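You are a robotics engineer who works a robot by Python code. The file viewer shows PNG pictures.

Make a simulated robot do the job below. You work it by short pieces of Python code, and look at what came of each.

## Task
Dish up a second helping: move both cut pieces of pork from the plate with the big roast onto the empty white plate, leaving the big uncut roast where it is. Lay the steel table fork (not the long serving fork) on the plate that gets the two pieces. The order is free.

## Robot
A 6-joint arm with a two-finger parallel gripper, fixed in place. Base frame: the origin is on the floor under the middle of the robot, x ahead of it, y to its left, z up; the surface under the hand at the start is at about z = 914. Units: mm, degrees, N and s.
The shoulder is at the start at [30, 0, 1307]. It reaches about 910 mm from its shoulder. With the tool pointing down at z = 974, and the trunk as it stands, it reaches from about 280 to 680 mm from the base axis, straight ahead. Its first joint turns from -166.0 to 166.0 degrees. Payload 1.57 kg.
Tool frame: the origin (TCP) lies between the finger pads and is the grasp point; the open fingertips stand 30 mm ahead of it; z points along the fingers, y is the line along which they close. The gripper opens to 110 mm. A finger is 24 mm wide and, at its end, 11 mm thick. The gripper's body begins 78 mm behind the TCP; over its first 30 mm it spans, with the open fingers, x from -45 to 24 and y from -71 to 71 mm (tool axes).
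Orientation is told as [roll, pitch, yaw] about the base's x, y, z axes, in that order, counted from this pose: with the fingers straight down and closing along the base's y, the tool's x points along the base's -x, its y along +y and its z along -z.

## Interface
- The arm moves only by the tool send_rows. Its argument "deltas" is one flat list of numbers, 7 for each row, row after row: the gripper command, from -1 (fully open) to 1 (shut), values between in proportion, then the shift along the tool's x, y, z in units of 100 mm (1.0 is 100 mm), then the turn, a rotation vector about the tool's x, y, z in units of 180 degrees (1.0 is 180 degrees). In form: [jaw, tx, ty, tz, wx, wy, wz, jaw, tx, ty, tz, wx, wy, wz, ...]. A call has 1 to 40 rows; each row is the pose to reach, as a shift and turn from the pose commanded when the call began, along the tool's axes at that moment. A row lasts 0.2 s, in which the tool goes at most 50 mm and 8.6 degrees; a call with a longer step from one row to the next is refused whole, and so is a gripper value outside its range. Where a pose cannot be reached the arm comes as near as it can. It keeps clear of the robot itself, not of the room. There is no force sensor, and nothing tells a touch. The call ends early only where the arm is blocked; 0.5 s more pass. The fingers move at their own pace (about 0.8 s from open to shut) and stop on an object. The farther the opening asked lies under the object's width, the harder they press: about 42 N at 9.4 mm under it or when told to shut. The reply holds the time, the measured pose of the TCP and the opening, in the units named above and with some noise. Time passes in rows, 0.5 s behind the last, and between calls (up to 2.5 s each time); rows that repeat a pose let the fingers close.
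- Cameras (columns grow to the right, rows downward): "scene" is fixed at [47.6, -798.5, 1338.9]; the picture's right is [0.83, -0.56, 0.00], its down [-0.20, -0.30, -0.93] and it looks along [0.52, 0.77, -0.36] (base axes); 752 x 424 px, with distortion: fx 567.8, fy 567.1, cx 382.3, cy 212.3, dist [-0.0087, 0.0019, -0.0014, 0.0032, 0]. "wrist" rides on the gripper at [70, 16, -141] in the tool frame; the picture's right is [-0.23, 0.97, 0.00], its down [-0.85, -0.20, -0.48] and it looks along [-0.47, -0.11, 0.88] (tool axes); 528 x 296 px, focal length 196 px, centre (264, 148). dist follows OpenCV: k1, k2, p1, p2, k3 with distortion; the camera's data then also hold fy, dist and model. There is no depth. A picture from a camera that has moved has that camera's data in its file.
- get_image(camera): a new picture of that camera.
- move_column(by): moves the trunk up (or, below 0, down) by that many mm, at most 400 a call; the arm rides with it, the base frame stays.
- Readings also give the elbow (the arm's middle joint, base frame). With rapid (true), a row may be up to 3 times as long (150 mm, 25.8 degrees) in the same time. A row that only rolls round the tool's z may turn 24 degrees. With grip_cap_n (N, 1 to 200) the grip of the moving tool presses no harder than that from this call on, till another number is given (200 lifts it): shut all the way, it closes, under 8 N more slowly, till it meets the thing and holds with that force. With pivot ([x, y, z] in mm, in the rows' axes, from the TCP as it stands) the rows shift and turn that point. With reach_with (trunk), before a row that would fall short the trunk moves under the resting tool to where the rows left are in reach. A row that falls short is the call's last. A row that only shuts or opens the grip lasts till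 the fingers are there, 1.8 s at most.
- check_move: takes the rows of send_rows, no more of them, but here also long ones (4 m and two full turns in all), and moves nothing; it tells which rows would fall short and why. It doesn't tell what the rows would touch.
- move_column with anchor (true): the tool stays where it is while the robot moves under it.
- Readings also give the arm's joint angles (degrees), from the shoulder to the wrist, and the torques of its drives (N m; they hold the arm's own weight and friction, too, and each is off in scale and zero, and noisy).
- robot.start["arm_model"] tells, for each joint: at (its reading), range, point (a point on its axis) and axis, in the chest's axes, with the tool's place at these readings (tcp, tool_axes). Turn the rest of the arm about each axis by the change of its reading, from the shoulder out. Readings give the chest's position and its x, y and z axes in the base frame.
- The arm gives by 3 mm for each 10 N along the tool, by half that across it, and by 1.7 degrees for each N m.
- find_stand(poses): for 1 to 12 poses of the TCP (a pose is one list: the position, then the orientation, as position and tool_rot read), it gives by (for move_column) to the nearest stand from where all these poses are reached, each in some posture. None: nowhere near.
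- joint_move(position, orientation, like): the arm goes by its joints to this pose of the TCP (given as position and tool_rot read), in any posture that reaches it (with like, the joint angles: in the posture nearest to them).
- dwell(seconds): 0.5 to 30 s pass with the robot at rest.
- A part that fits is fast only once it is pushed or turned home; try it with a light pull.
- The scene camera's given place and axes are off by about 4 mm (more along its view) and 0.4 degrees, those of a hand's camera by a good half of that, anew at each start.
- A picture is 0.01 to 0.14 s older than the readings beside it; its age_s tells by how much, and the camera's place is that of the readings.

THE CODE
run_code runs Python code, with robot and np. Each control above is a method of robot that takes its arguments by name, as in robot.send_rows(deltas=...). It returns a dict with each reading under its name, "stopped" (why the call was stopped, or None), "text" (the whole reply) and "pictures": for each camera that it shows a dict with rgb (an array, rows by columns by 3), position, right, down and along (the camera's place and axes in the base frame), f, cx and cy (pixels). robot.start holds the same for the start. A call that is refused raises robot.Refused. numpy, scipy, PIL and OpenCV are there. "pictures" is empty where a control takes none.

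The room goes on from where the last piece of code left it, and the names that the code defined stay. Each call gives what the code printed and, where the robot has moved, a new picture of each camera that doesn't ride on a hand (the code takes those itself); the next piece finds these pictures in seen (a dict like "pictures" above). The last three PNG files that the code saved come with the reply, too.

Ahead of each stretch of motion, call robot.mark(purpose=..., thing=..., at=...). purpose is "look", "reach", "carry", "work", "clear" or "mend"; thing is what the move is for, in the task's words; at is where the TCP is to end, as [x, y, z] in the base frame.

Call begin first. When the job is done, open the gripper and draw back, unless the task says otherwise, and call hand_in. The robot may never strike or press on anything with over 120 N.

Request:
begin()

```text
The code runs in /workdir/runs/start0.
t: 0.0
position: [515.0, 169.4, 1165.5]
tool_rot: [0.0, 0.0, 0.0]
opening: 110.1
joint angles: [-19.3, 36.5, 0.0, 88.5, -17.5, 64.5, 1.8]
joint torques: [0.42, -18.57, -0.88, -5.78, 0.17, -0.19, -0.13]
elbow: [250.4, 78.0, 1563.1]
trunk travel left (down, up): [-300.0, 290.0]
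chest position: [-0.5, 0.2, 1306.3]
chest axes: [[1.0, -0.0002, 0.0], [0.0002, 1.0, 0.0], [0.0, 0.0, 1.0]]
at 0 s; pictures: scene
```

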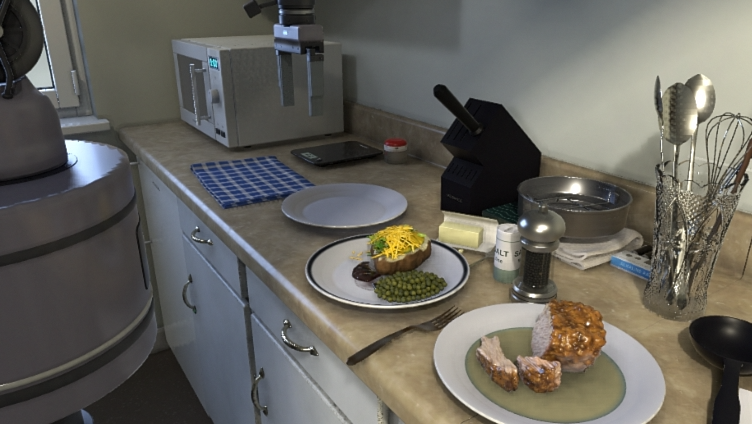

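```python
from PIL import Image
import cv2, json
print({k:v for k,v in robot.start.items() if k not in('pictures',)})
for k,p in robot.start['pictures'].items():
    print(k,{a:b for a,b in p.items() if a!='rgb'})
s=robot.get_image(camera='scene'); w=robot.get_image(camera='wrist')
print(w['text'])
S0=s['pictures']['scene']; W0=w['pictures']['wrist']
print({a:b for a,b in W0.items() if a!='rgb'})
Image.fromarray(S0['rgb']).resize((1504,848),Image.LANCZOS).save('s0.png')
Image.fromarray(W0['rgb']).resize((1584,888),Image.LANCZOS).save('w0.png')
```

```text
{'stopped': None, 'text': 't: 0.0\nposition: [515.0, 169.4, 1165.5]\ntool_rot: [0.0, 0.0, 0.0]\nopening: 110.1\njoint angles: [-19.3, 36.5, 0.0, 88.5, -17.5, 64.5, 1.8]\njoint torques: [0.42, -18.57, -0.88, -5.78, 0.17, -0.19, -0.13]\nelbow: [250.4, 78.0, 1563.1]\ntrunk travel left (down, up): [-300.0, 290.0]\nchest position: [-0.5, 0.2, 1306.3]\nchest axes: [[1.0, -0.0002, 0.0], [0.0002, 1.0, 0.0], [0.0, 0.0, 1.0]]', 't': 0.0, 'position': [515.0, 169.4, 1165.5], 'tool_rot': [0.0, 0.0, 0.0], 'opening': 110.1, 'joint angles': [-19.3, 36.5, 0.0, 88.5, -17.5, 64.5, 1.8], 'joint torques': [0.42, -18.57, -0.88, -5.78, 0.17, -0.19, -0.13], 'elbow': [250.4, 78.0, 1563.1], 'trunk travel left (down, up)': [-300.0, 290.0], 'chest position': [-0.5, 0.2, 1306.3], 'chest axes': [[1.0, -0.0002, 0.0], [0.0002, 1.0, 0.0], [0.0, 0.0, 1.0]], 'arm_model': {'at': [-19.33, 36.51, 0.0, 88.48, -17.5, 64.46, 1.84], 'range': [[-164.0, 164.0], [-84.0, 118.0], [0.0, 0.0], [2.0, 147.0], [-164.0, 164.0], [-164.0, 164.0], [-172.0, 172.0]], 'point': [[30.0, 0.0, -161.9], [30.0, 0.0, 0.0], [87.8, 20.3, 82.8], [250.4, 77.3, 254.1], [348.5, 111.7, 225.9], [515.0, 170.1, 102.4], [515.0, 170.1, 32.4]], 'axis': [[0.0, 0.0, -1.0], [-0.331, 0.9436, 0.0], [0.0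, 0.0, 0.0], [-0.331, 0.9436, 0.0], [0.7731, 0.2712, -0.5734], [-0.0276, 0.8655, -0.5001], [0.0001, 0.0, -1.0]], 'slides': [False, False, False, False, False, False, False], 'tcp': [515.1, 170.1, -140.6], 'tool_axes': [[-1.0, 0.0003, -0.0001], [0.0003, 1.0, 0.0], [0.0001, 0.0, -1.0]]}}
scene {'position': array([  47.6, -798.5, 1338.9]), 'right': array([ 0.8299, -0.5579,  0.    ]), 'down': array([-0.203 , -0.3019, -0.9315]), 'along': array([ 0.5197,  0.773 , -0.3638]), 'f': 567.8, 'cx': 382.3, 'cy': 212.3, 'fy': 567.1, 'dist': array([-0.0087,  0.0019, -0.0014,  0.0032,  0.    ]), 'model': 'radial', 'age_s': 0.088}
wrist {'position': array([ 444.8,  186.9, 1307.3]), 'right': array([0.2264, 0.974 , 0.0012]), 'down': array([ 0.8562, -0.1995,  0.4765]), 'along': array([ 0.4644, -0.1069, -0.8791]), 'f': 195.7, 'cx': 264.0, 'cy': 148.0, 'age_s': 0.038}
taken
{'position': array([ 444.8,  186.9, 1307.3]), 'right': array([0.2264, 0.974 , 0.0012]), 'down': array([ 0.8562, -0.1995,  0.4765]), 'along': array([ 0.4644, -0.1069, -0.8791]), 'f': 195.7, 'cx': 264.0, 'cy': 148.0, 'age_s': 0.038}
at 0 s; pictures: s0.png, w0.png
```

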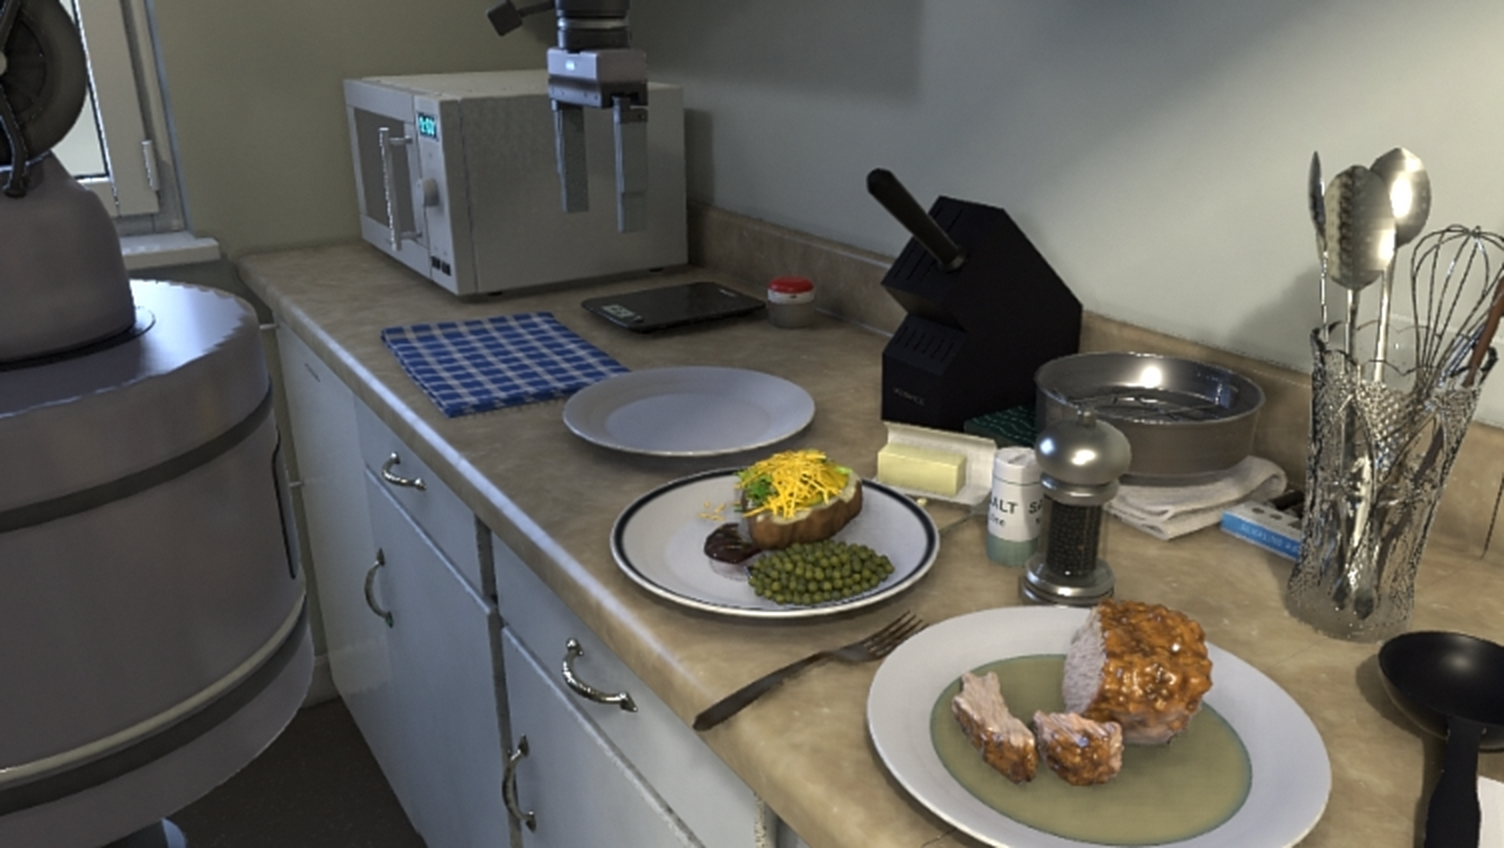

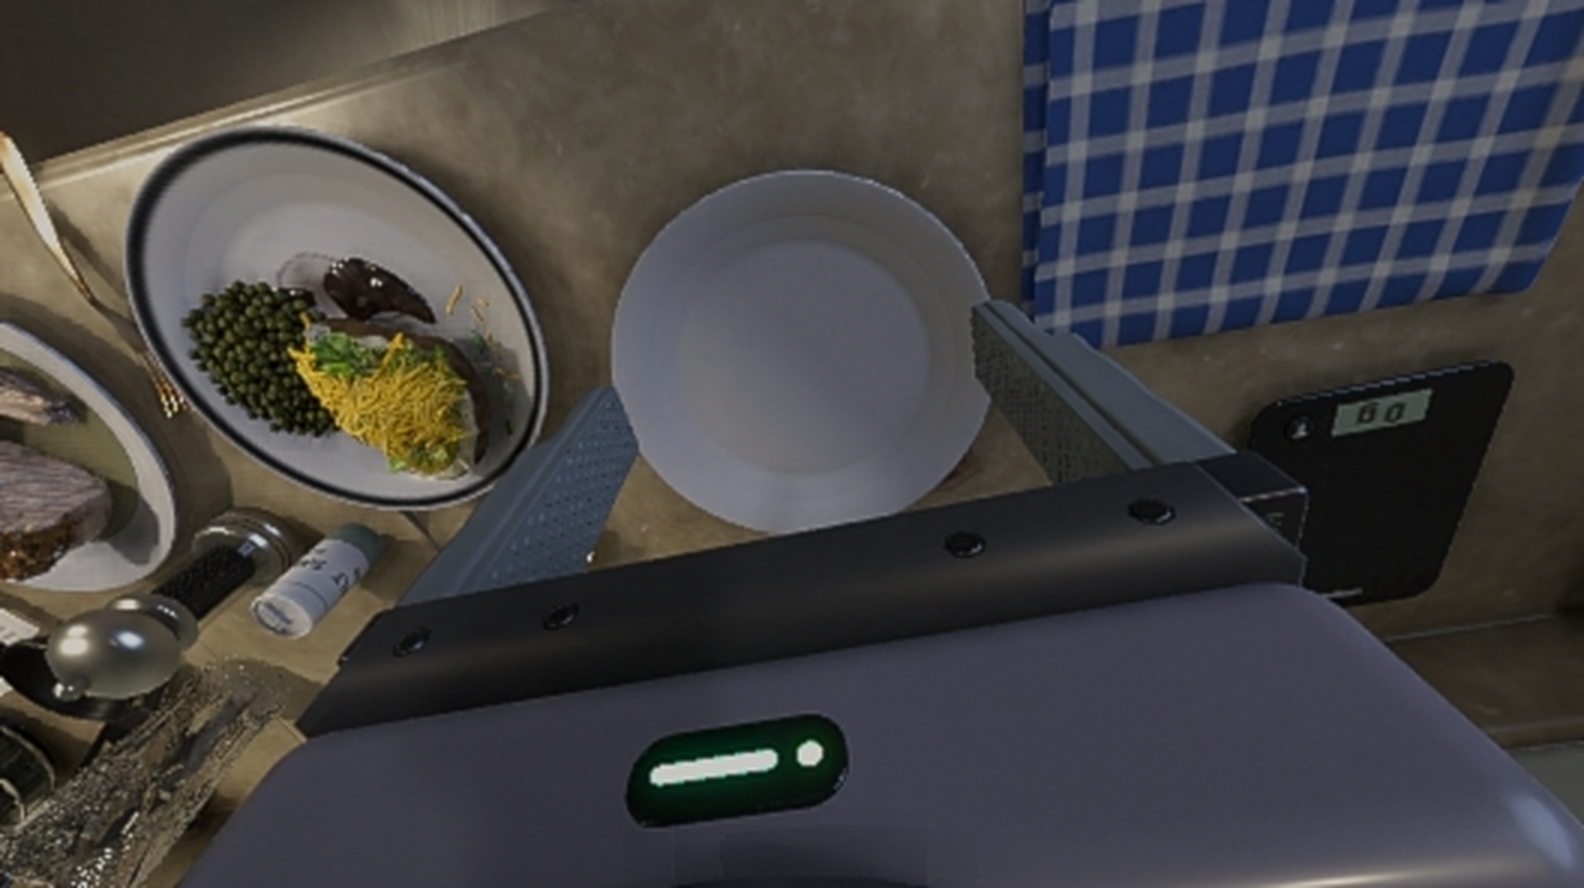

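```python
def ray(P,u,v):
    if 'dist' in P:
        K=np.array([[P['f'],0,P['cx']],[0,P.get('fy',P['f']),P['cy']],[0,0,1]])
        x,y=cv2.undistortPoints(np.array([[[u,v]]],float),K,np.array(P['dist']))[0,0]
    else:
        x,y=(u-P['cx'])/P['f'],(v-P['cy'])/P['f']
    d=np.array(P['along'])+x*np.array(P['right'])+y*np.array(P['down'])
    return np.array(P['position'],float),d/np.linalg.norm(d)
def onz(P,u,v,z):
    o,d=ray(P,u,v); return o+d*(z-o[2])/d[2]
def proj(P,X):
    X=np.atleast_2d(np.array(X,float))-np.array(P['position'])
    c=np.stack([X@np.array(P['right']),X@np.array(P['down']),X@np.array(P['along'])],1)
    if 'dist' in P:
        K=np.array([[P['f'],0,P['cx']],[0,P.get('fy',P['f']),P['cy']],[0,0,1]])
        return cv2.projectPoints(c,np.zeros(3),np.zeros(3),K,np.array(P['dist']))[0][:,0]
    return np.stack([P['cx']+P['f']*c[:,0]/c[:,2],P['cy']+P['f']*c[:,1]/c[:,2]],1)
def tri(*obs):
    A=np.zeros((3,3));b=np.zeros(3);R=[]
    for P,u,v in obs:
        o,d=ray(P,u,v);M=np.eye(3)-np.outer(d,d);A+=M;b+=M@o;R.append((o,M))
    X=np.linalg.solve(A,b)
    return X.round(1),[round(float(np.linalg.norm(M@(X-o))),1) for o,M in R]
def crop(P,box,s,name,grid=10,gain=1.0):
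    from PIL import ImageDraw
    x0,y0,x1,y1=box
    a=np.clip(255*(P['rgb']/255.)**(1/gain),0,255).astype(np.uint8)
    im=Image.fromarray(a).crop(box).resize(((x1-x0)*s,(y1-y0)*s),Image.BICUBIC)
    d=ImageDraw.Draw(im)
    if grid:
        for x in range((x0//grid+1)*grid,x1,grid):
            X=(x-x0+.5)*s; d.line([X,0,X,8],fill=(255,255,0)); d.text((X+2,8),str(x),fill=(255,255,0))
        for y in range((y0//grid+1)*grid,y1,grid):
            Y=(y-y0+.5)*s; d.line([0,Y,8,Y],fill=(255,255,0)); d.text((10,Y-4),str(y),fill=(255,255,0))
    im.save(name); return im
def avg(cam,n=5):
    ps=[robot.get_image(camera=cam)['pictures'][cam] for i in range(n)]
    P=dict(ps[-1]); P['rgb']=np.mean([p['rgb'] for p in ps],0).round().astype(np.uint8)
    for k in('position','right','down','along'): P[k]=np.mean([p[k] for p in ps],0)
    return P
S0=avg('scene');W0=avg('wrist')
crop(S0,(330,280,680,424),4,'a.png',20,1.2)
crop(W0,(0,20,200,220),6,'b.png',10,1.4)
crop(S0,(270,170,560,310),5,'c.png',20,1.2)
for n,(u,v,z) in dict(fork_end=(349,363,918),tines=(458,310,925),p1=(497,365,945),p2=(540,375,945),roast=(568,337,960),empty=(344,204,932),dinner=(387,270,935),rplate=(549,370,935)).items():
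    print(n,onz(S0,u,v,z).round())
print(onz(W0,268,118,932))
```

```text
fork_end [ 334. -299.  918.]
tines [ 517. -288.  925.]
p1 [ 453. -428.  945.]
p2 [ 479. -467.  945.]
roast [ 545. -449.  960.]
empty [590. 149. 932.]
dinner [ 493. -149.  935.]
rplate [ 506. -458.  935.]
[577.94187991 164.66493859 932.        ]
at 0 s; pictures: a.png, b.png, c.png
```

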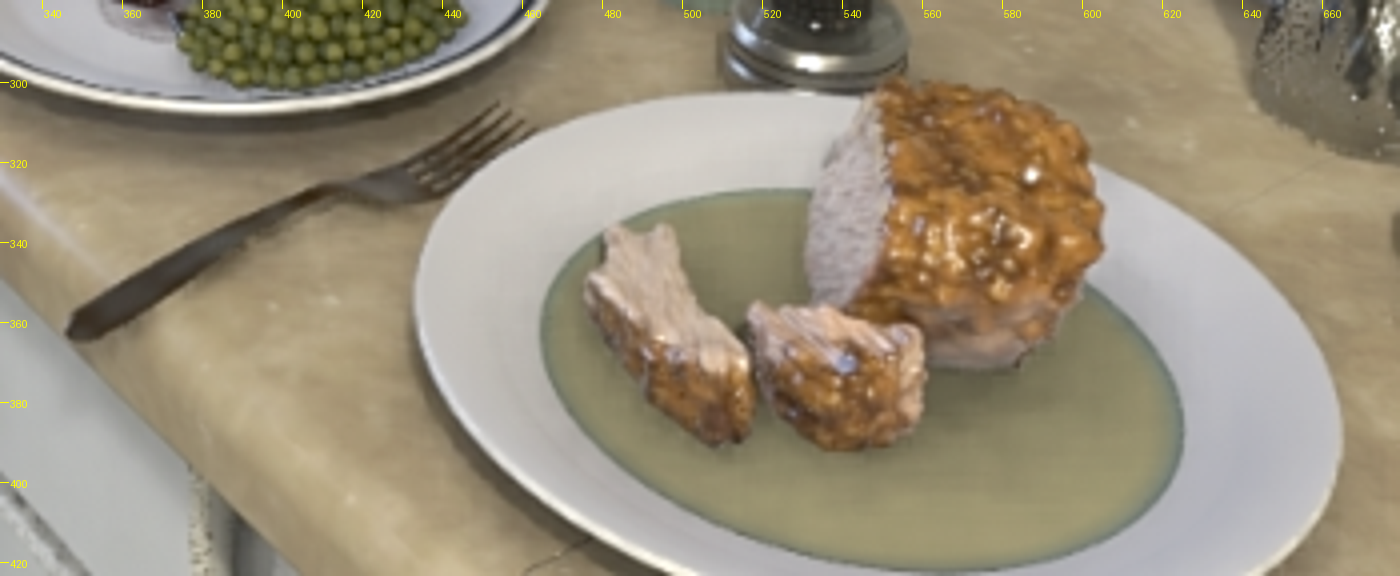

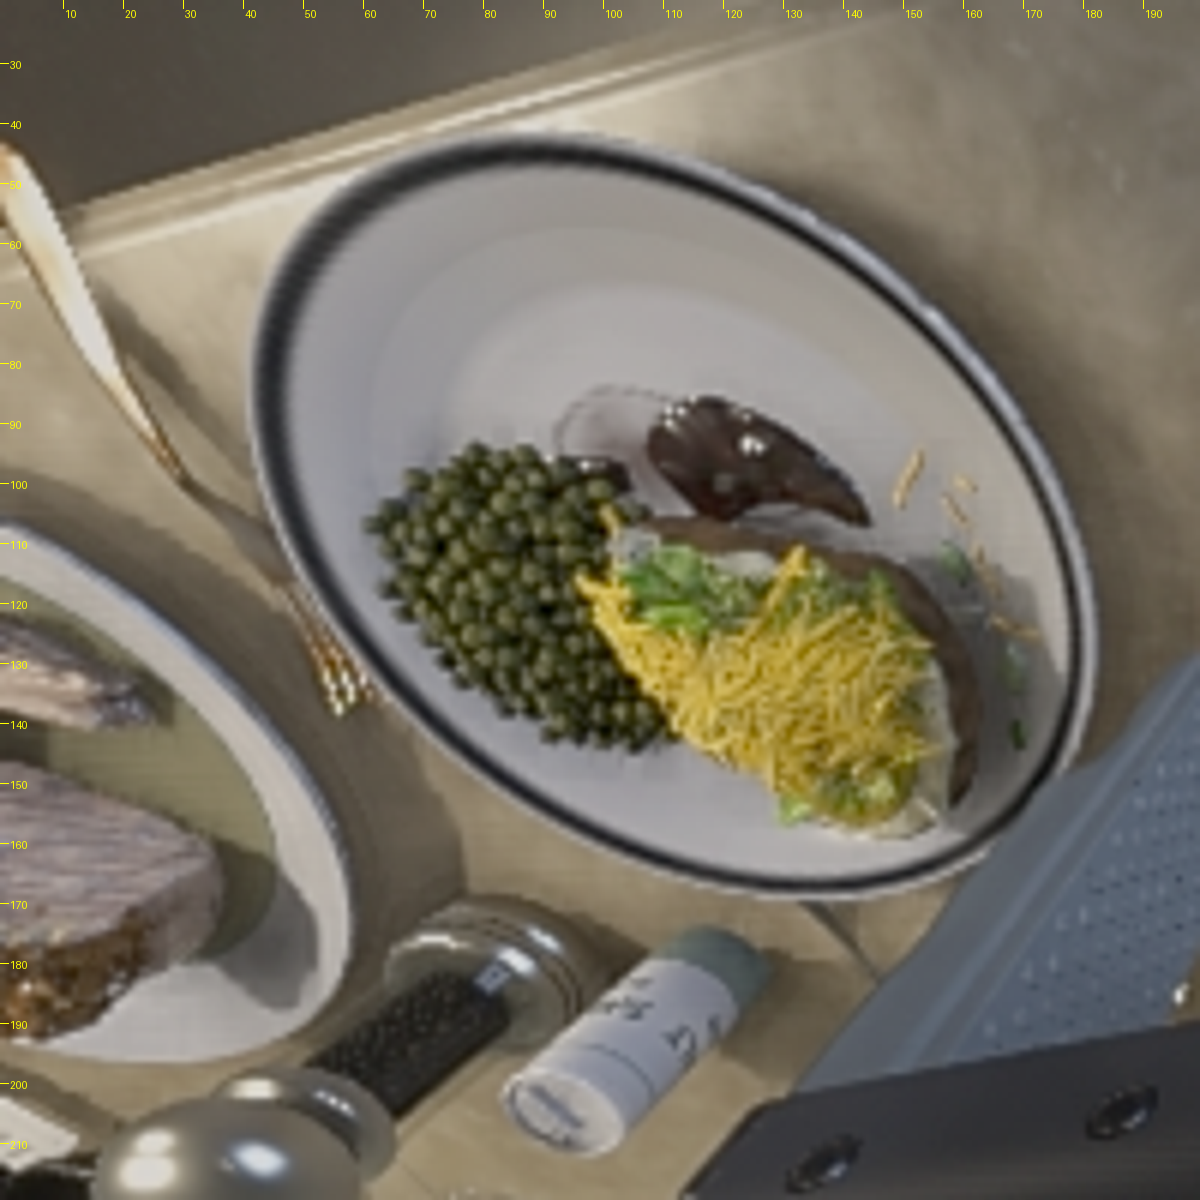

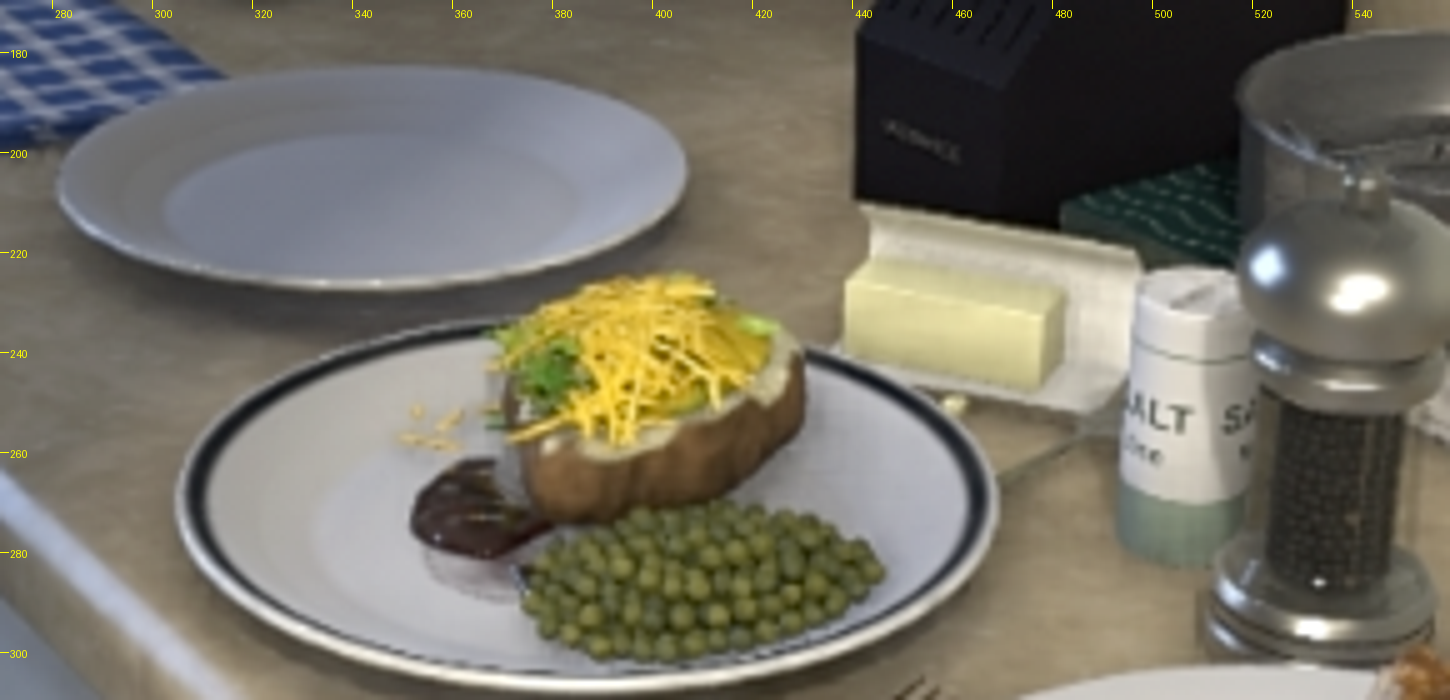

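```python
from scipy.optimize import least_squares
def fitcircle(obs,x0,fixz=None):
    def res(p):
        z=p[2] if fixz is None else fixz
        r=[]
        for P,pts in obs:
            t=np.linspace(0,2*np.pi,1440)
            C=proj(P,np.stack([p[0]+p[3]*np.cos(t),p[1]+p[3]*np.sin(t),z+0*t],1))
            for q in pts:
                dd=np.linalg.norm(C-q,axis=1);i=dd.argmin();tt=C[(i+1)%1440]-C[i-1];tt/=np.linalg.norm(tt)
                r.append(np.cross(tt,q-C[i]))
        return np.array(r)
    o=least_squares(res,x0,diff_step=1e-4);return o.x.round(1),np.abs(o.fun).max().round(2)
def cp(pts,x0,y0,s): return np.array(pts)/s+np.array([x0,y0])-.5
eS=cp([(56,185),(100,248),(200,278),(350,291),(500,278),(620,240),(689,168),(640,112),(540,79),(410,65),(250,77),(130,115)],270,170,5)
eW=cp([(612,350),(650,250),(720,190),(805,169),(900,192),(965,255),(985,410),(930,490),(680,495),(760,530)],0,0,3)
print('empty',fitcircle([(S0,eS),(W0,eW)],[585,155,935,110]))
dS=cp([(176,500),(230,597),(400,670),(600,693),(800,667),(950,590),(999,505),(940,405),(830,347),(450,320),(300,360),(210,425)],270,170,5)
dW=cp([(251,380),(300,230),(400,160),(540,131),(750,180),(950,318),(1060,480),(1098,640),(1060,790),(950,875),(820,900),(600,850),(400,720),(290,560)],0,20,6)
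print('dinner',fitcircle([(S0,dS),(W0,dW)],[490,-150,935,130]))
rS=cp([(413,300),(450,200),(540,130),(650,100),(780,91),(1110,168),(1240,255),(1320,350),(1342,440),(1300,535),(680,570),(550,505),(450,400)],330,280,4)
rW=cp([(10,520),(130,585),(250,695),(330,820),(355,920),(330,1000),(200,1058)],0,20,6)
print('roast',fitcircle([(S0,rS),(W0,rW)],[506,-458,935,130]))
gS=cp([(541,330),(570,260),(660,205),(770,188),(1100,290),(1160,360),(1184,430),(1140,520),(1050,560),(950,570),(750,535),(620,460),(560,390)],330,280,4)
print('gravy',fitcircle([(S0,gS)],[506,-458,925,90],925))
print('tine tip',tri((S0,454.3,305.2),(W0,61.5,134.5)),tri((S0,460.5,309.5),(W0,58,136.5)))
print('neck',tri((S0,413,326.5),(W0,30,99)))
print('end',tri((S0,347.5,362),(W0,0,44)))
print('pepper top',tri((S0,542.5,204),(W0,22,230)))
print('salt top',tri((S0,508,227),(W0,93,204)))
for u,v in[(10,54),(60,40),(130,22)]: print('edge',onz(W0,u,v,908).round())
for u,v in[(10,63),(60,47),(130,29)]: print('edge top',onz(W0,u,v,914).round())
crop(W0,(180,40,380,200),6,'a.png',10,1.4)
```

```text
empty (array([596.4, 159.6, 929.6, 131.3]), np.float64(0.92))
dinner (array([ 504.7, -130.2,  933.1,  130.8]), np.float64(1.33))
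roast (array([ 518.1, -438.4,  934.2,  129.8]), np.float64(2.12))
gravy (array([ 513.2, -443.4,  925.5,   90. ]), np.float64(0.8))
tine tip (array([ 518.5, -276.1,  925. ]), [2.3, 2.3]) (array([ 520.5, -287.9,  923.7]), [1.6, 1.6])
neck (array([ 439.1, -284.7,  923.1]), [2.6, 2.6])
end (array([ 341.1, -280.7,  904.8]), [1.6, 1.6])
pepper top (array([ 639.6, -312.6, 1064.1]), [0.6, 0.6])
salt top (array([ 658.4, -236. ,  998.3]), [0.9, 0.9])
edge [ 358. -272.  908.]
edge [ 360. -167.  908.]
edge [363. -30. 908.]
edge top [ 372. -278.  914.]
edge top [ 370. -169.  914.]
edge top [374. -33. 914.]
at 0 s; pictures: a.png
```

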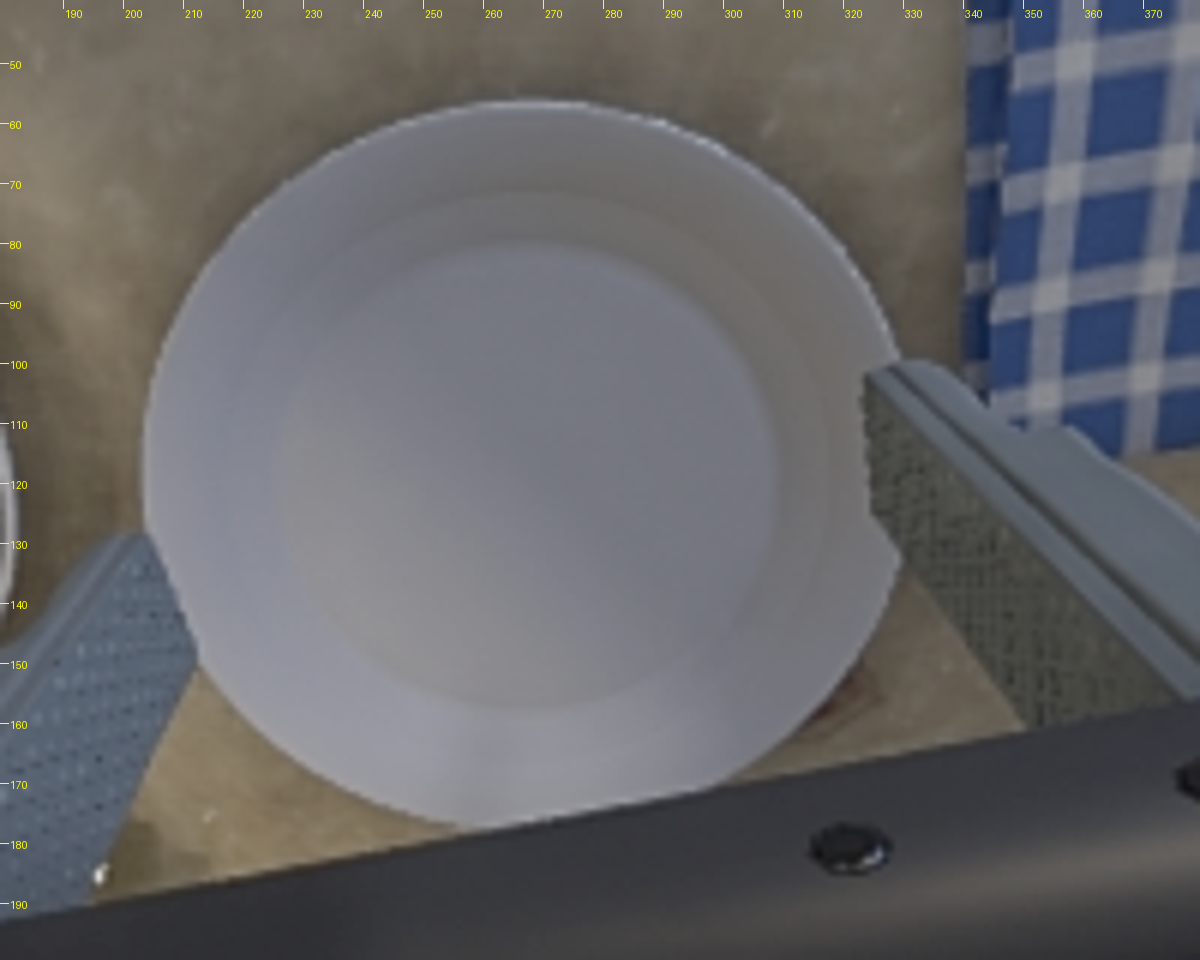

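```python
from scipy.spatial.transform import Rotation as Rot, Slerp
R0=np.diag([-1.,1,-1])
def Rof(rpy): return Rot.from_euler('xyz',rpy,degrees=True).as_matrix()@R0
def rpyof(R): return Rot.from_matrix(R@R0).as_euler('xyz',degrees=True)
def jaw(mm): return float(np.clip(1-2*mm/110.,-1,1))
cur=dict(p=np.array([515.0,169.6,1165.5]),R=Rof([0,0,0]),o=110.)
def mkrows(seq):
    out=[]
    for p,R,o in seq:
        d=cur['R'].T@(np.array(p)-cur['p'])/100
        w=Rot.from_matrix(cur['R'].T@R).as_rotvec(degrees=True)/180
        out+=[jaw(o),*map(float,d),*map(float,w)]
    return out
def plan(wps,v=40,w=7,blend=35,acc=14,slow_end=None):
    # wps: (pos, rpy, opening); rounded corners, eased speed
    P=[cur['p']]+[np.array(a[0],float) for a in wps]
    Rs=[cur['R']]+[Rof(a[1]) for a in wps]; O=[cur['o']]+[a[2] for a in wps]
    pts=[];rv=[];oo=[]
    for i in range(len(P)-1):
        ang=np.degrees(Rot.from_matrix(Rs[i].T@Rs[i+1]).magnitude())
        n=max(2,int(max(np.linalg.norm(P[i+1]-P[i]),ang*v/w)))
        sl=Slerp([0,1],Rot.from_matrix([Rs[i],Rs[i+1]]))
        t=np.arange(n)/n
        pts+=list(P[i]+t[:,None]*(P[i+1]-P[i])); rv+=list((Rot.from_matrix(Rs[0].T)*sl(t)).as_rotvec()); oo+=list(O[i]+t*(O[i+1]-O[i]))
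    pts.append(P[-1]); rv.append(Rot.from_matrix(Rs[0].T@Rs[-1]).as_rotvec()); oo.append(O[-1])
    A=np.column_stack([pts,rv,oo]); N=len(A); B=A.copy()
    for i in range(N):
        k=min(blend,i,N-1-i); B[i]=A[i-k:i+k+1].mean(0)
    s=np.arange(N,dtype=float);L=N-1
    vv=np.minimum(v,np.minimum(np.sqrt(2*acc*(s+.5)),np.sqrt(2*(slow_end or acc)*(L-s+.5))))
    T=np.r_[0,np.cumsum(2/(vv[1:]+vv[:-1]))]
    n=int(np.ceil(T[-1])); si=np.interp(np.arange(1,n+1)/n*T[-1],T,s)
    C=np.column_stack([np.interp(si,s,B[:,j]) for j in range(7)])
    return [(c[:3],Rs[0]@Rot.from_rotvec(c[3:6]).as_matrix(),c[6]) for c in C]
def show(r):
    print({k:r[k] for k in('stopped','t','position','tool_rot','opening','joint angles','joint torques','chest position') if k in r})
def run(seq,**kw):
    r=robot.send_rows(deltas=mkrows(seq),**kw)
    cur.update(p=np.array(seq[-1][0]),R=seq[-1][1],o=seq[-1][2])
    show(r); print('err',(np.array(r['position'])-cur['p']).round(1))
    if r['stopped']: print(r['text'])
    return r
def check(seq): print(len(seq),robot.check_move(deltas=mkrows(seq))['text'])
for poses in ([[460,-420,950,0,0,-90]],[[490,-462,950,0,0,-60]],[[490,-462,950,0,0,-60],[490,-462,1080,0,0,-60],[460,-420,950,0,0,-90],[400,-285,945,0,0,0],[620,160,950,0,0,0],[620,160,1080,0,0,0]]):
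    print(robot.find_stand(poses=poses)['text'])
check([(np.array([465,-410,1070]),Rof([0,0,-85]),70),(np.array([460,-420,948]),Rof([0,0,-85]),70),(np.array([492,-465,948]),Rof([0,0,-50]),70)])
for n,pts,z in[('p1 top',[(481,336),(496,336),(516,367),(505,373),(476,350)],945),('p1 bot',[(511,391),(492,379),(517,385)],925),('p2 top',[(517,356),(535,356),(559,361),(550,370)],950),('p2 bot',[(540,392),(555,388),(522,378)],925)]:
    print(n,[onz(S0,u,v,z).round().tolist() for u,v in pts])
```

```text
by: -100.0
by: None
by: None
3 every row is in reach
p1 top [[478.0, -375.0, 945.0], [493.0, -385.0, 945.0], [468.0, -442.0, 945.0], [450.0, -443.0, 945.0], [453.0, -393.0, 945.0]]
p1 bot [[453.0, -451.0, 925.0], [450.0, -424.0, 925.0], [466.0, -448.0, 925.0]]
p2 top [[478.0, -433.0, 950.0], [495.0, -444.0, 950.0], [511.0, -466.0, 950.0], [489.0, -471.0, 950.0]]
p2 bot [[478.0, -471.0, 925.0], [497.0, -475.0, 925.0], [480.0, -442.0, 925.0]]
at 0 s; pictures: scene
```

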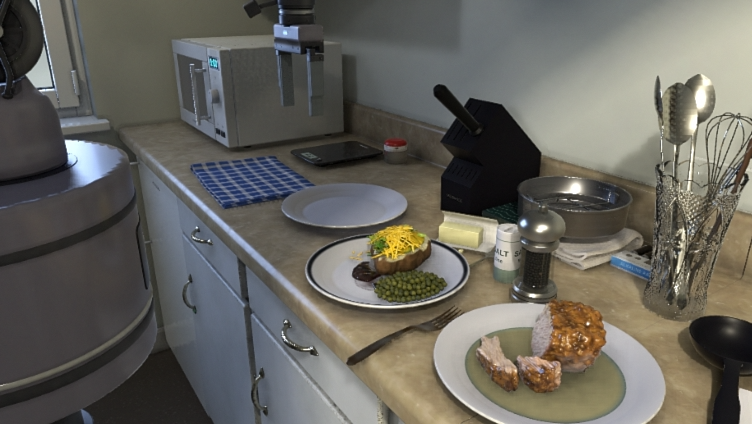

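```python
seq=plan([([462,-405,1045],[0,0,-102],66)],v=44,w=7.5)
check(seq)
robot.mark(purpose='reach',thing='first cut piece of pork',at=[465,-415,950])
r=run(seq)
W1=avg('wrist');S1=avg('scene')
print({a:b for a,b in W1.items() if a!='rgb'})
crop(W1,(0,0,528,296),3,'a.png',20,1.2)
crop(W1,(190,40,370,190),7,'b.png',10,1.2)
```

```text
17 every row is in reach
{'stopped': None, 't': 4.2, 'position': [461.6, -404.7, 1044.6], 'tool_rot': [-0.1, -0.1, -102.1], 'opening': 70.0, 'joint angles': [43.1, 59.8, 0.0, 66.7, -17.1, 62.6, 42.2], 'joint torques': [0.04, -22.69, -1.21, -5.31, 0.19, -0.2, -0.21], 'chest position': [-0.6, -0.0, 1306.3]}
err [-0.4  0.3 -0.4]
{'position': array([ 491. , -339.6, 1187.2]), 'right': array([ 0.9042, -0.4271, -0.0012]), 'down': array([-0.3743, -0.7937,  0.4796]), 'along': array([-0.2058, -0.4333, -0.8775]), 'f': 195.7, 'cx': 264.0, 'cy': 148.0, 'age_s': 0.018}
at 4 s; pictures: scene, a.png, b.png
```

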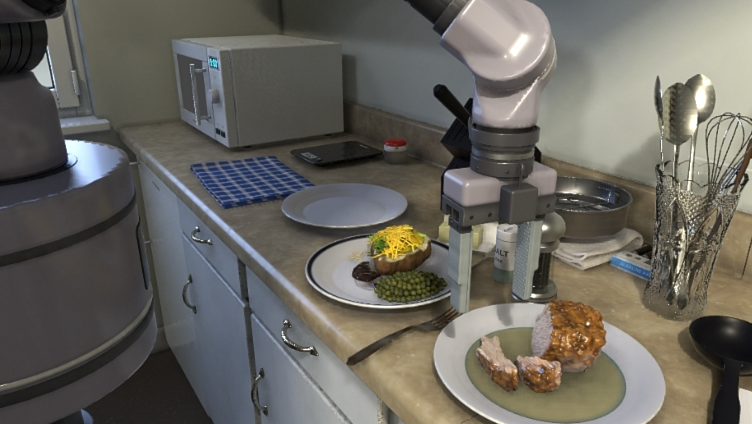

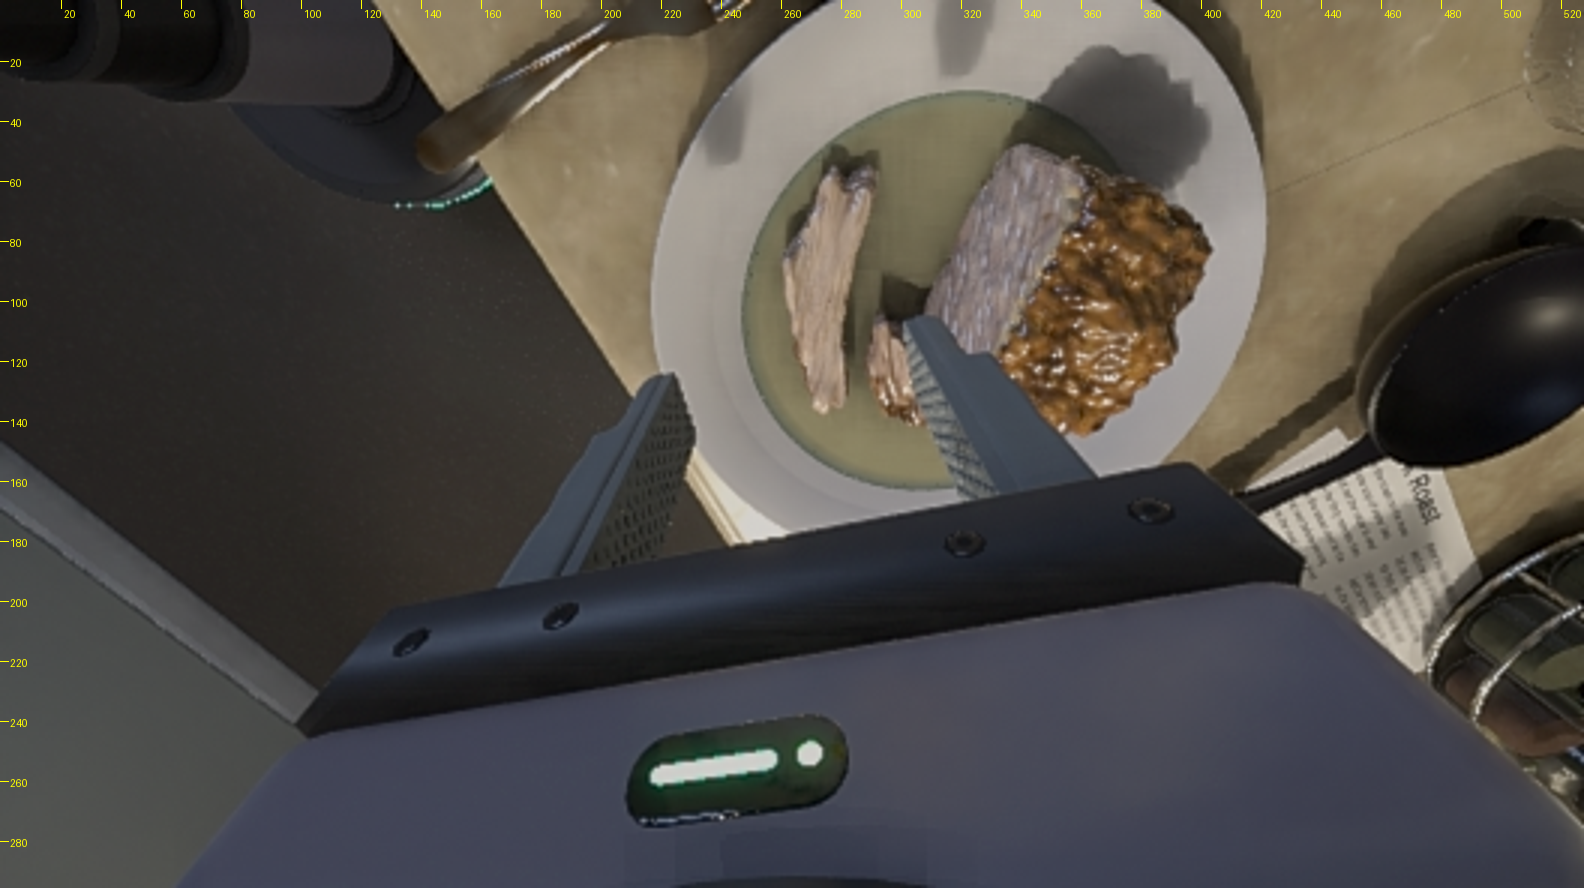

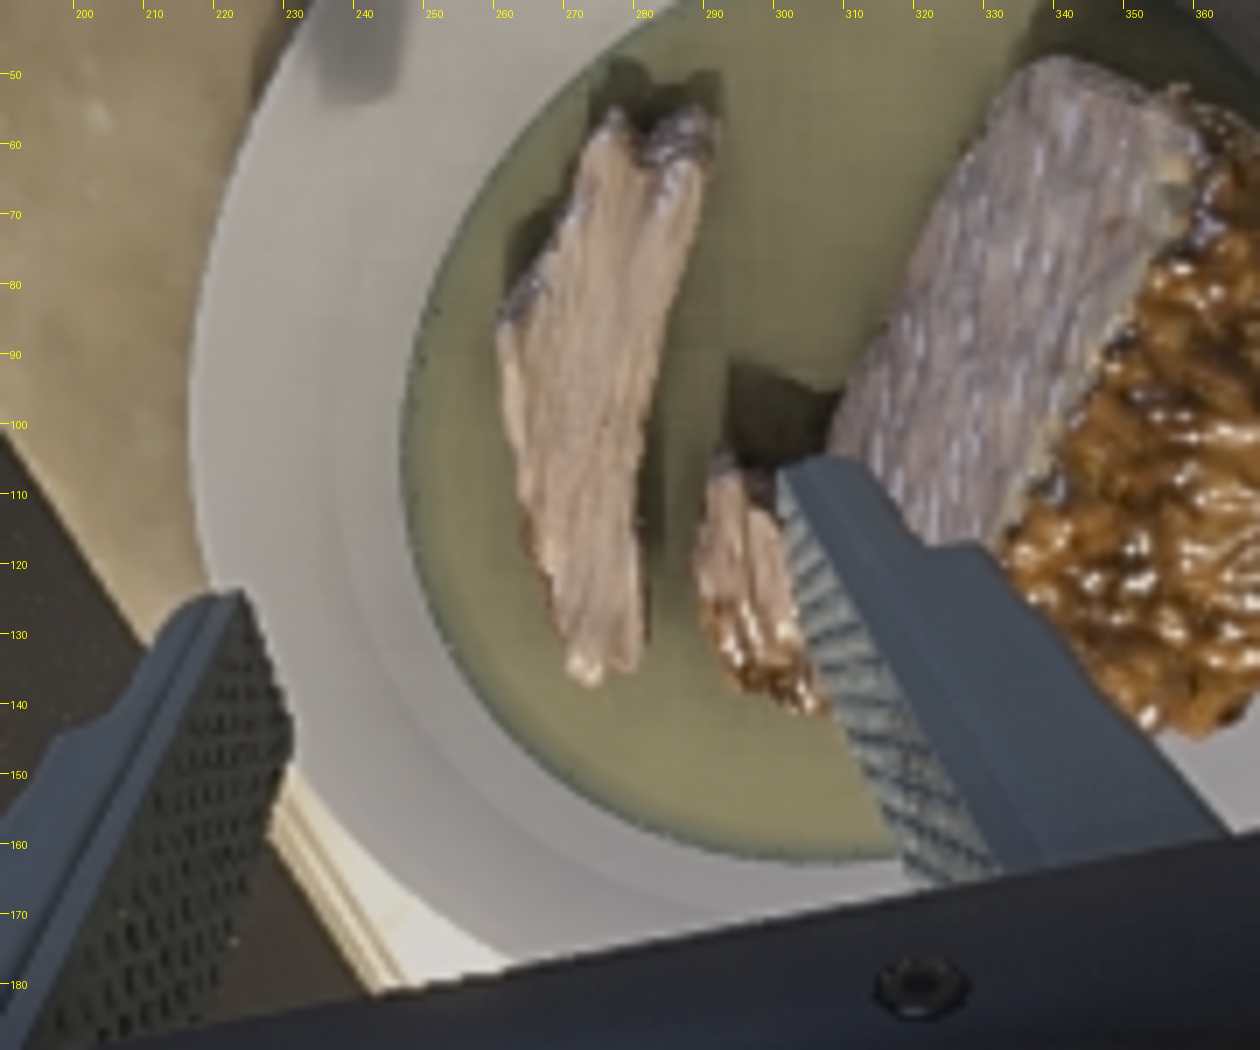

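```python
rW1=np.vstack([cp([(312,0),(245,120),(200,270),(188,420),(205,570),(380,860),(500,958)],190,40,7),cp([(1267,220),(1245,100),(1180,2),(1245,350),(1190,440),(815,2)],0,0,3)])
gW1=np.vstack([cp([(680,2),(560,90),(460,220),(410,360),(401,470),(440,630),(540,750),(680,835),(840,864)],190,40,7),cp([(960,91),(1040,105),(900,99)],0,0,3)])
print('roast',fitcircle([(S0,rS),(W0,rW),(W1,rW1)],[506,-458,935,130]))
print('roast S,W1',fitcircle([(S0,rS),(W1,rW1)],[506,-458,935,130]))
print('roast W0,W1',fitcircle([(W0,rW),(W1,rW1)],[506,-458,935,130]))
print('gravy',fitcircle([(S0,gS),(W1,gW1)],[506,-458,925,90]))
print('A',tri((S0,482,336.5),(W1,276.5,58)),'B',tri((S0,495,336.5),(W1,288,61.5)),'C',tri((S0,476.5,351),(W1,261.5,85)),'D',tri((S0,504,371),(W1,273,136)),'E',tri((S0,515,367),(W1,280,134)))
print('fork end',tri((S0,347,361.5),(W1,140.5,53)))
def ortho(P,z,xr,yr,s,name,gain=1.2,polys=()):
    from PIL import ImageDraw
    # picture: up = +x, left = +y
    xs=np.arange(xr[1],xr[0],-1/s); ys=np.arange(yr[1],yr[0],-1/s)
    Y,X=np.meshgrid(ys,xs)
    uv=proj(P,np.stack([X.ravel(),Y.ravel(),np.full(X.size,z)],1)).reshape(*X.shape,2).astype(np.float32)
    a=cv2.remap(P['rgb'],uv[...,0],uv[...,1],cv2.INTER_CUBIC)
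    a=np.clip(255*(a/255.)**(1/gain),0,255).astype(np.uint8)
    im=Image.fromarray(a);d=ImageDraw.Draw(im,'RGBA')
    for x in range(int(np.ceil(xr[0]/20))*20,xr[1],20):
        d.line([0,(xr[1]-x)*s,im.width,(xr[1]-x)*s],fill=(0,255,255,60)); d.text((2,(xr[1]-x)*s),f'x{x}',fill=(255,255,0))
    for y in range(int(np.ceil(yr[0]/20))*20,yr[1],20):
        d.line([(yr[1]-y)*s,0,(yr[1]-y)*s,im.height],fill=(0,255,255,60)); d.text(((yr[1]-y)*s+2,2),f'y{y}',fill=(255,255,0))
    for pl in polys:
        q=[((yr[1]-p[1])*s,(xr[1]-p[0])*s) for p in pl]; d.line(q+q[:1],fill=(255,0,0,255),width=2)
    im.save(name)
def fingers(p,rpy,o,zt=30):
    R=Rof(rpy);return [[np.array(p)+R@np.array([a,sg*(o/2+b),zt]) for a,b in[(-12,0),(12,0),(12,11),(-12,11)]] for sg in(-1,1)]
ortho(W1,942,(400,600),(-520,-330),5,'a.png',polys=fingers([464,-408,950],[0,0,-110],50))
```

```text
roast (array([ 519.2, -438.9,  934.8,  130.6]), np.float64(3.76))
roast S,W1 (array([ 519.4, -439. ,  935.2,  130.6]), np.float64(3.5))
roast W0,W1 (array([ 519.4, -441.8,  933.6,  132.8]), np.float64(2.68))
gravy (array([ 517.6, -440.1,  921.3,   91. ]), np.float64(1.3))
A (array([ 495.6, -361. ,  930.1]), [1.4, 1.4]) B (array([ 507.2, -370.9,  931.3]), [0.5, 0.5]) C (array([ 466.3, -381.6,  931.7]), [0.9, 0.9]) D (array([ 451.4, -443.9,  947.9]), [3.2, 3.2]) E (array([ 462.9, -446.1,  949.6]), [1.0, 1.0])
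fork end (array([ 340.9, -283.5,  907.6]), [0.3, 0.3])
at 4 s; pictures: a.png
```

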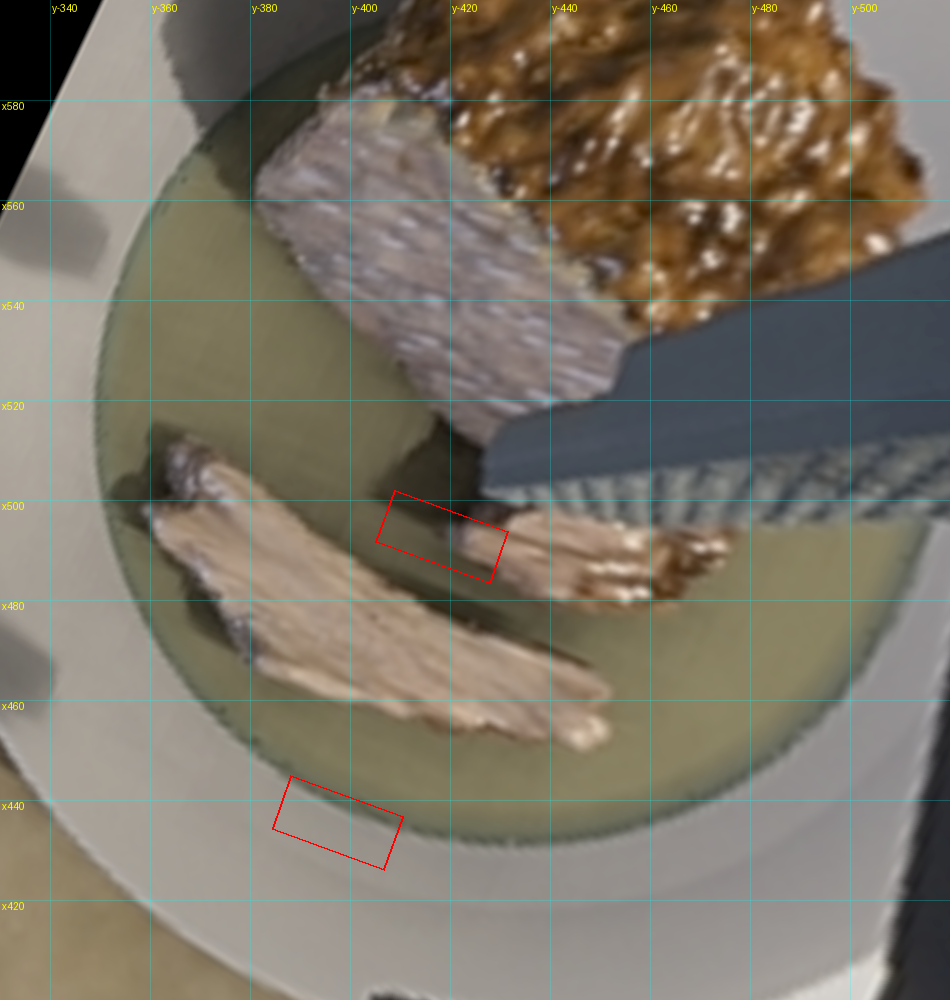

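```python
g=robot.get_image(camera='wrist'); print({k:v for k,v in g.items() if k!='pictures'})
def overlay(P,box,s,name,polys,gain=1.3,grid=10):
    from PIL import ImageDraw
    im=crop(P,box,s,name,grid,gain); d=ImageDraw.Draw(im)
    for pl in polys:
        q=[tuple((u-np.array(box[:2])+.5)*s) for u in proj(P,pl)]; d.line(q+q[:1],fill=(255,0,0),width=1)
    im.save(name)
overlay(S1,(435,265,555,325),12,'a.png',fingers([461.8,-404.8,1044.7],[0,0,-102],66))
overlay(S0,(265,80,340,125),14,'b.png',fingers([515,169.6,1165.5],[0,0,0],110))
overlay(W1,(200,95,330,160),11,'c.png',fingers([461.8,-404.8,1044.7],[0,0,-102],66))
```

```text
{'stopped': None, 'text': 'taken', 'taken': ''}
at 4 s; pictures: a.png, b.png, c.png
```

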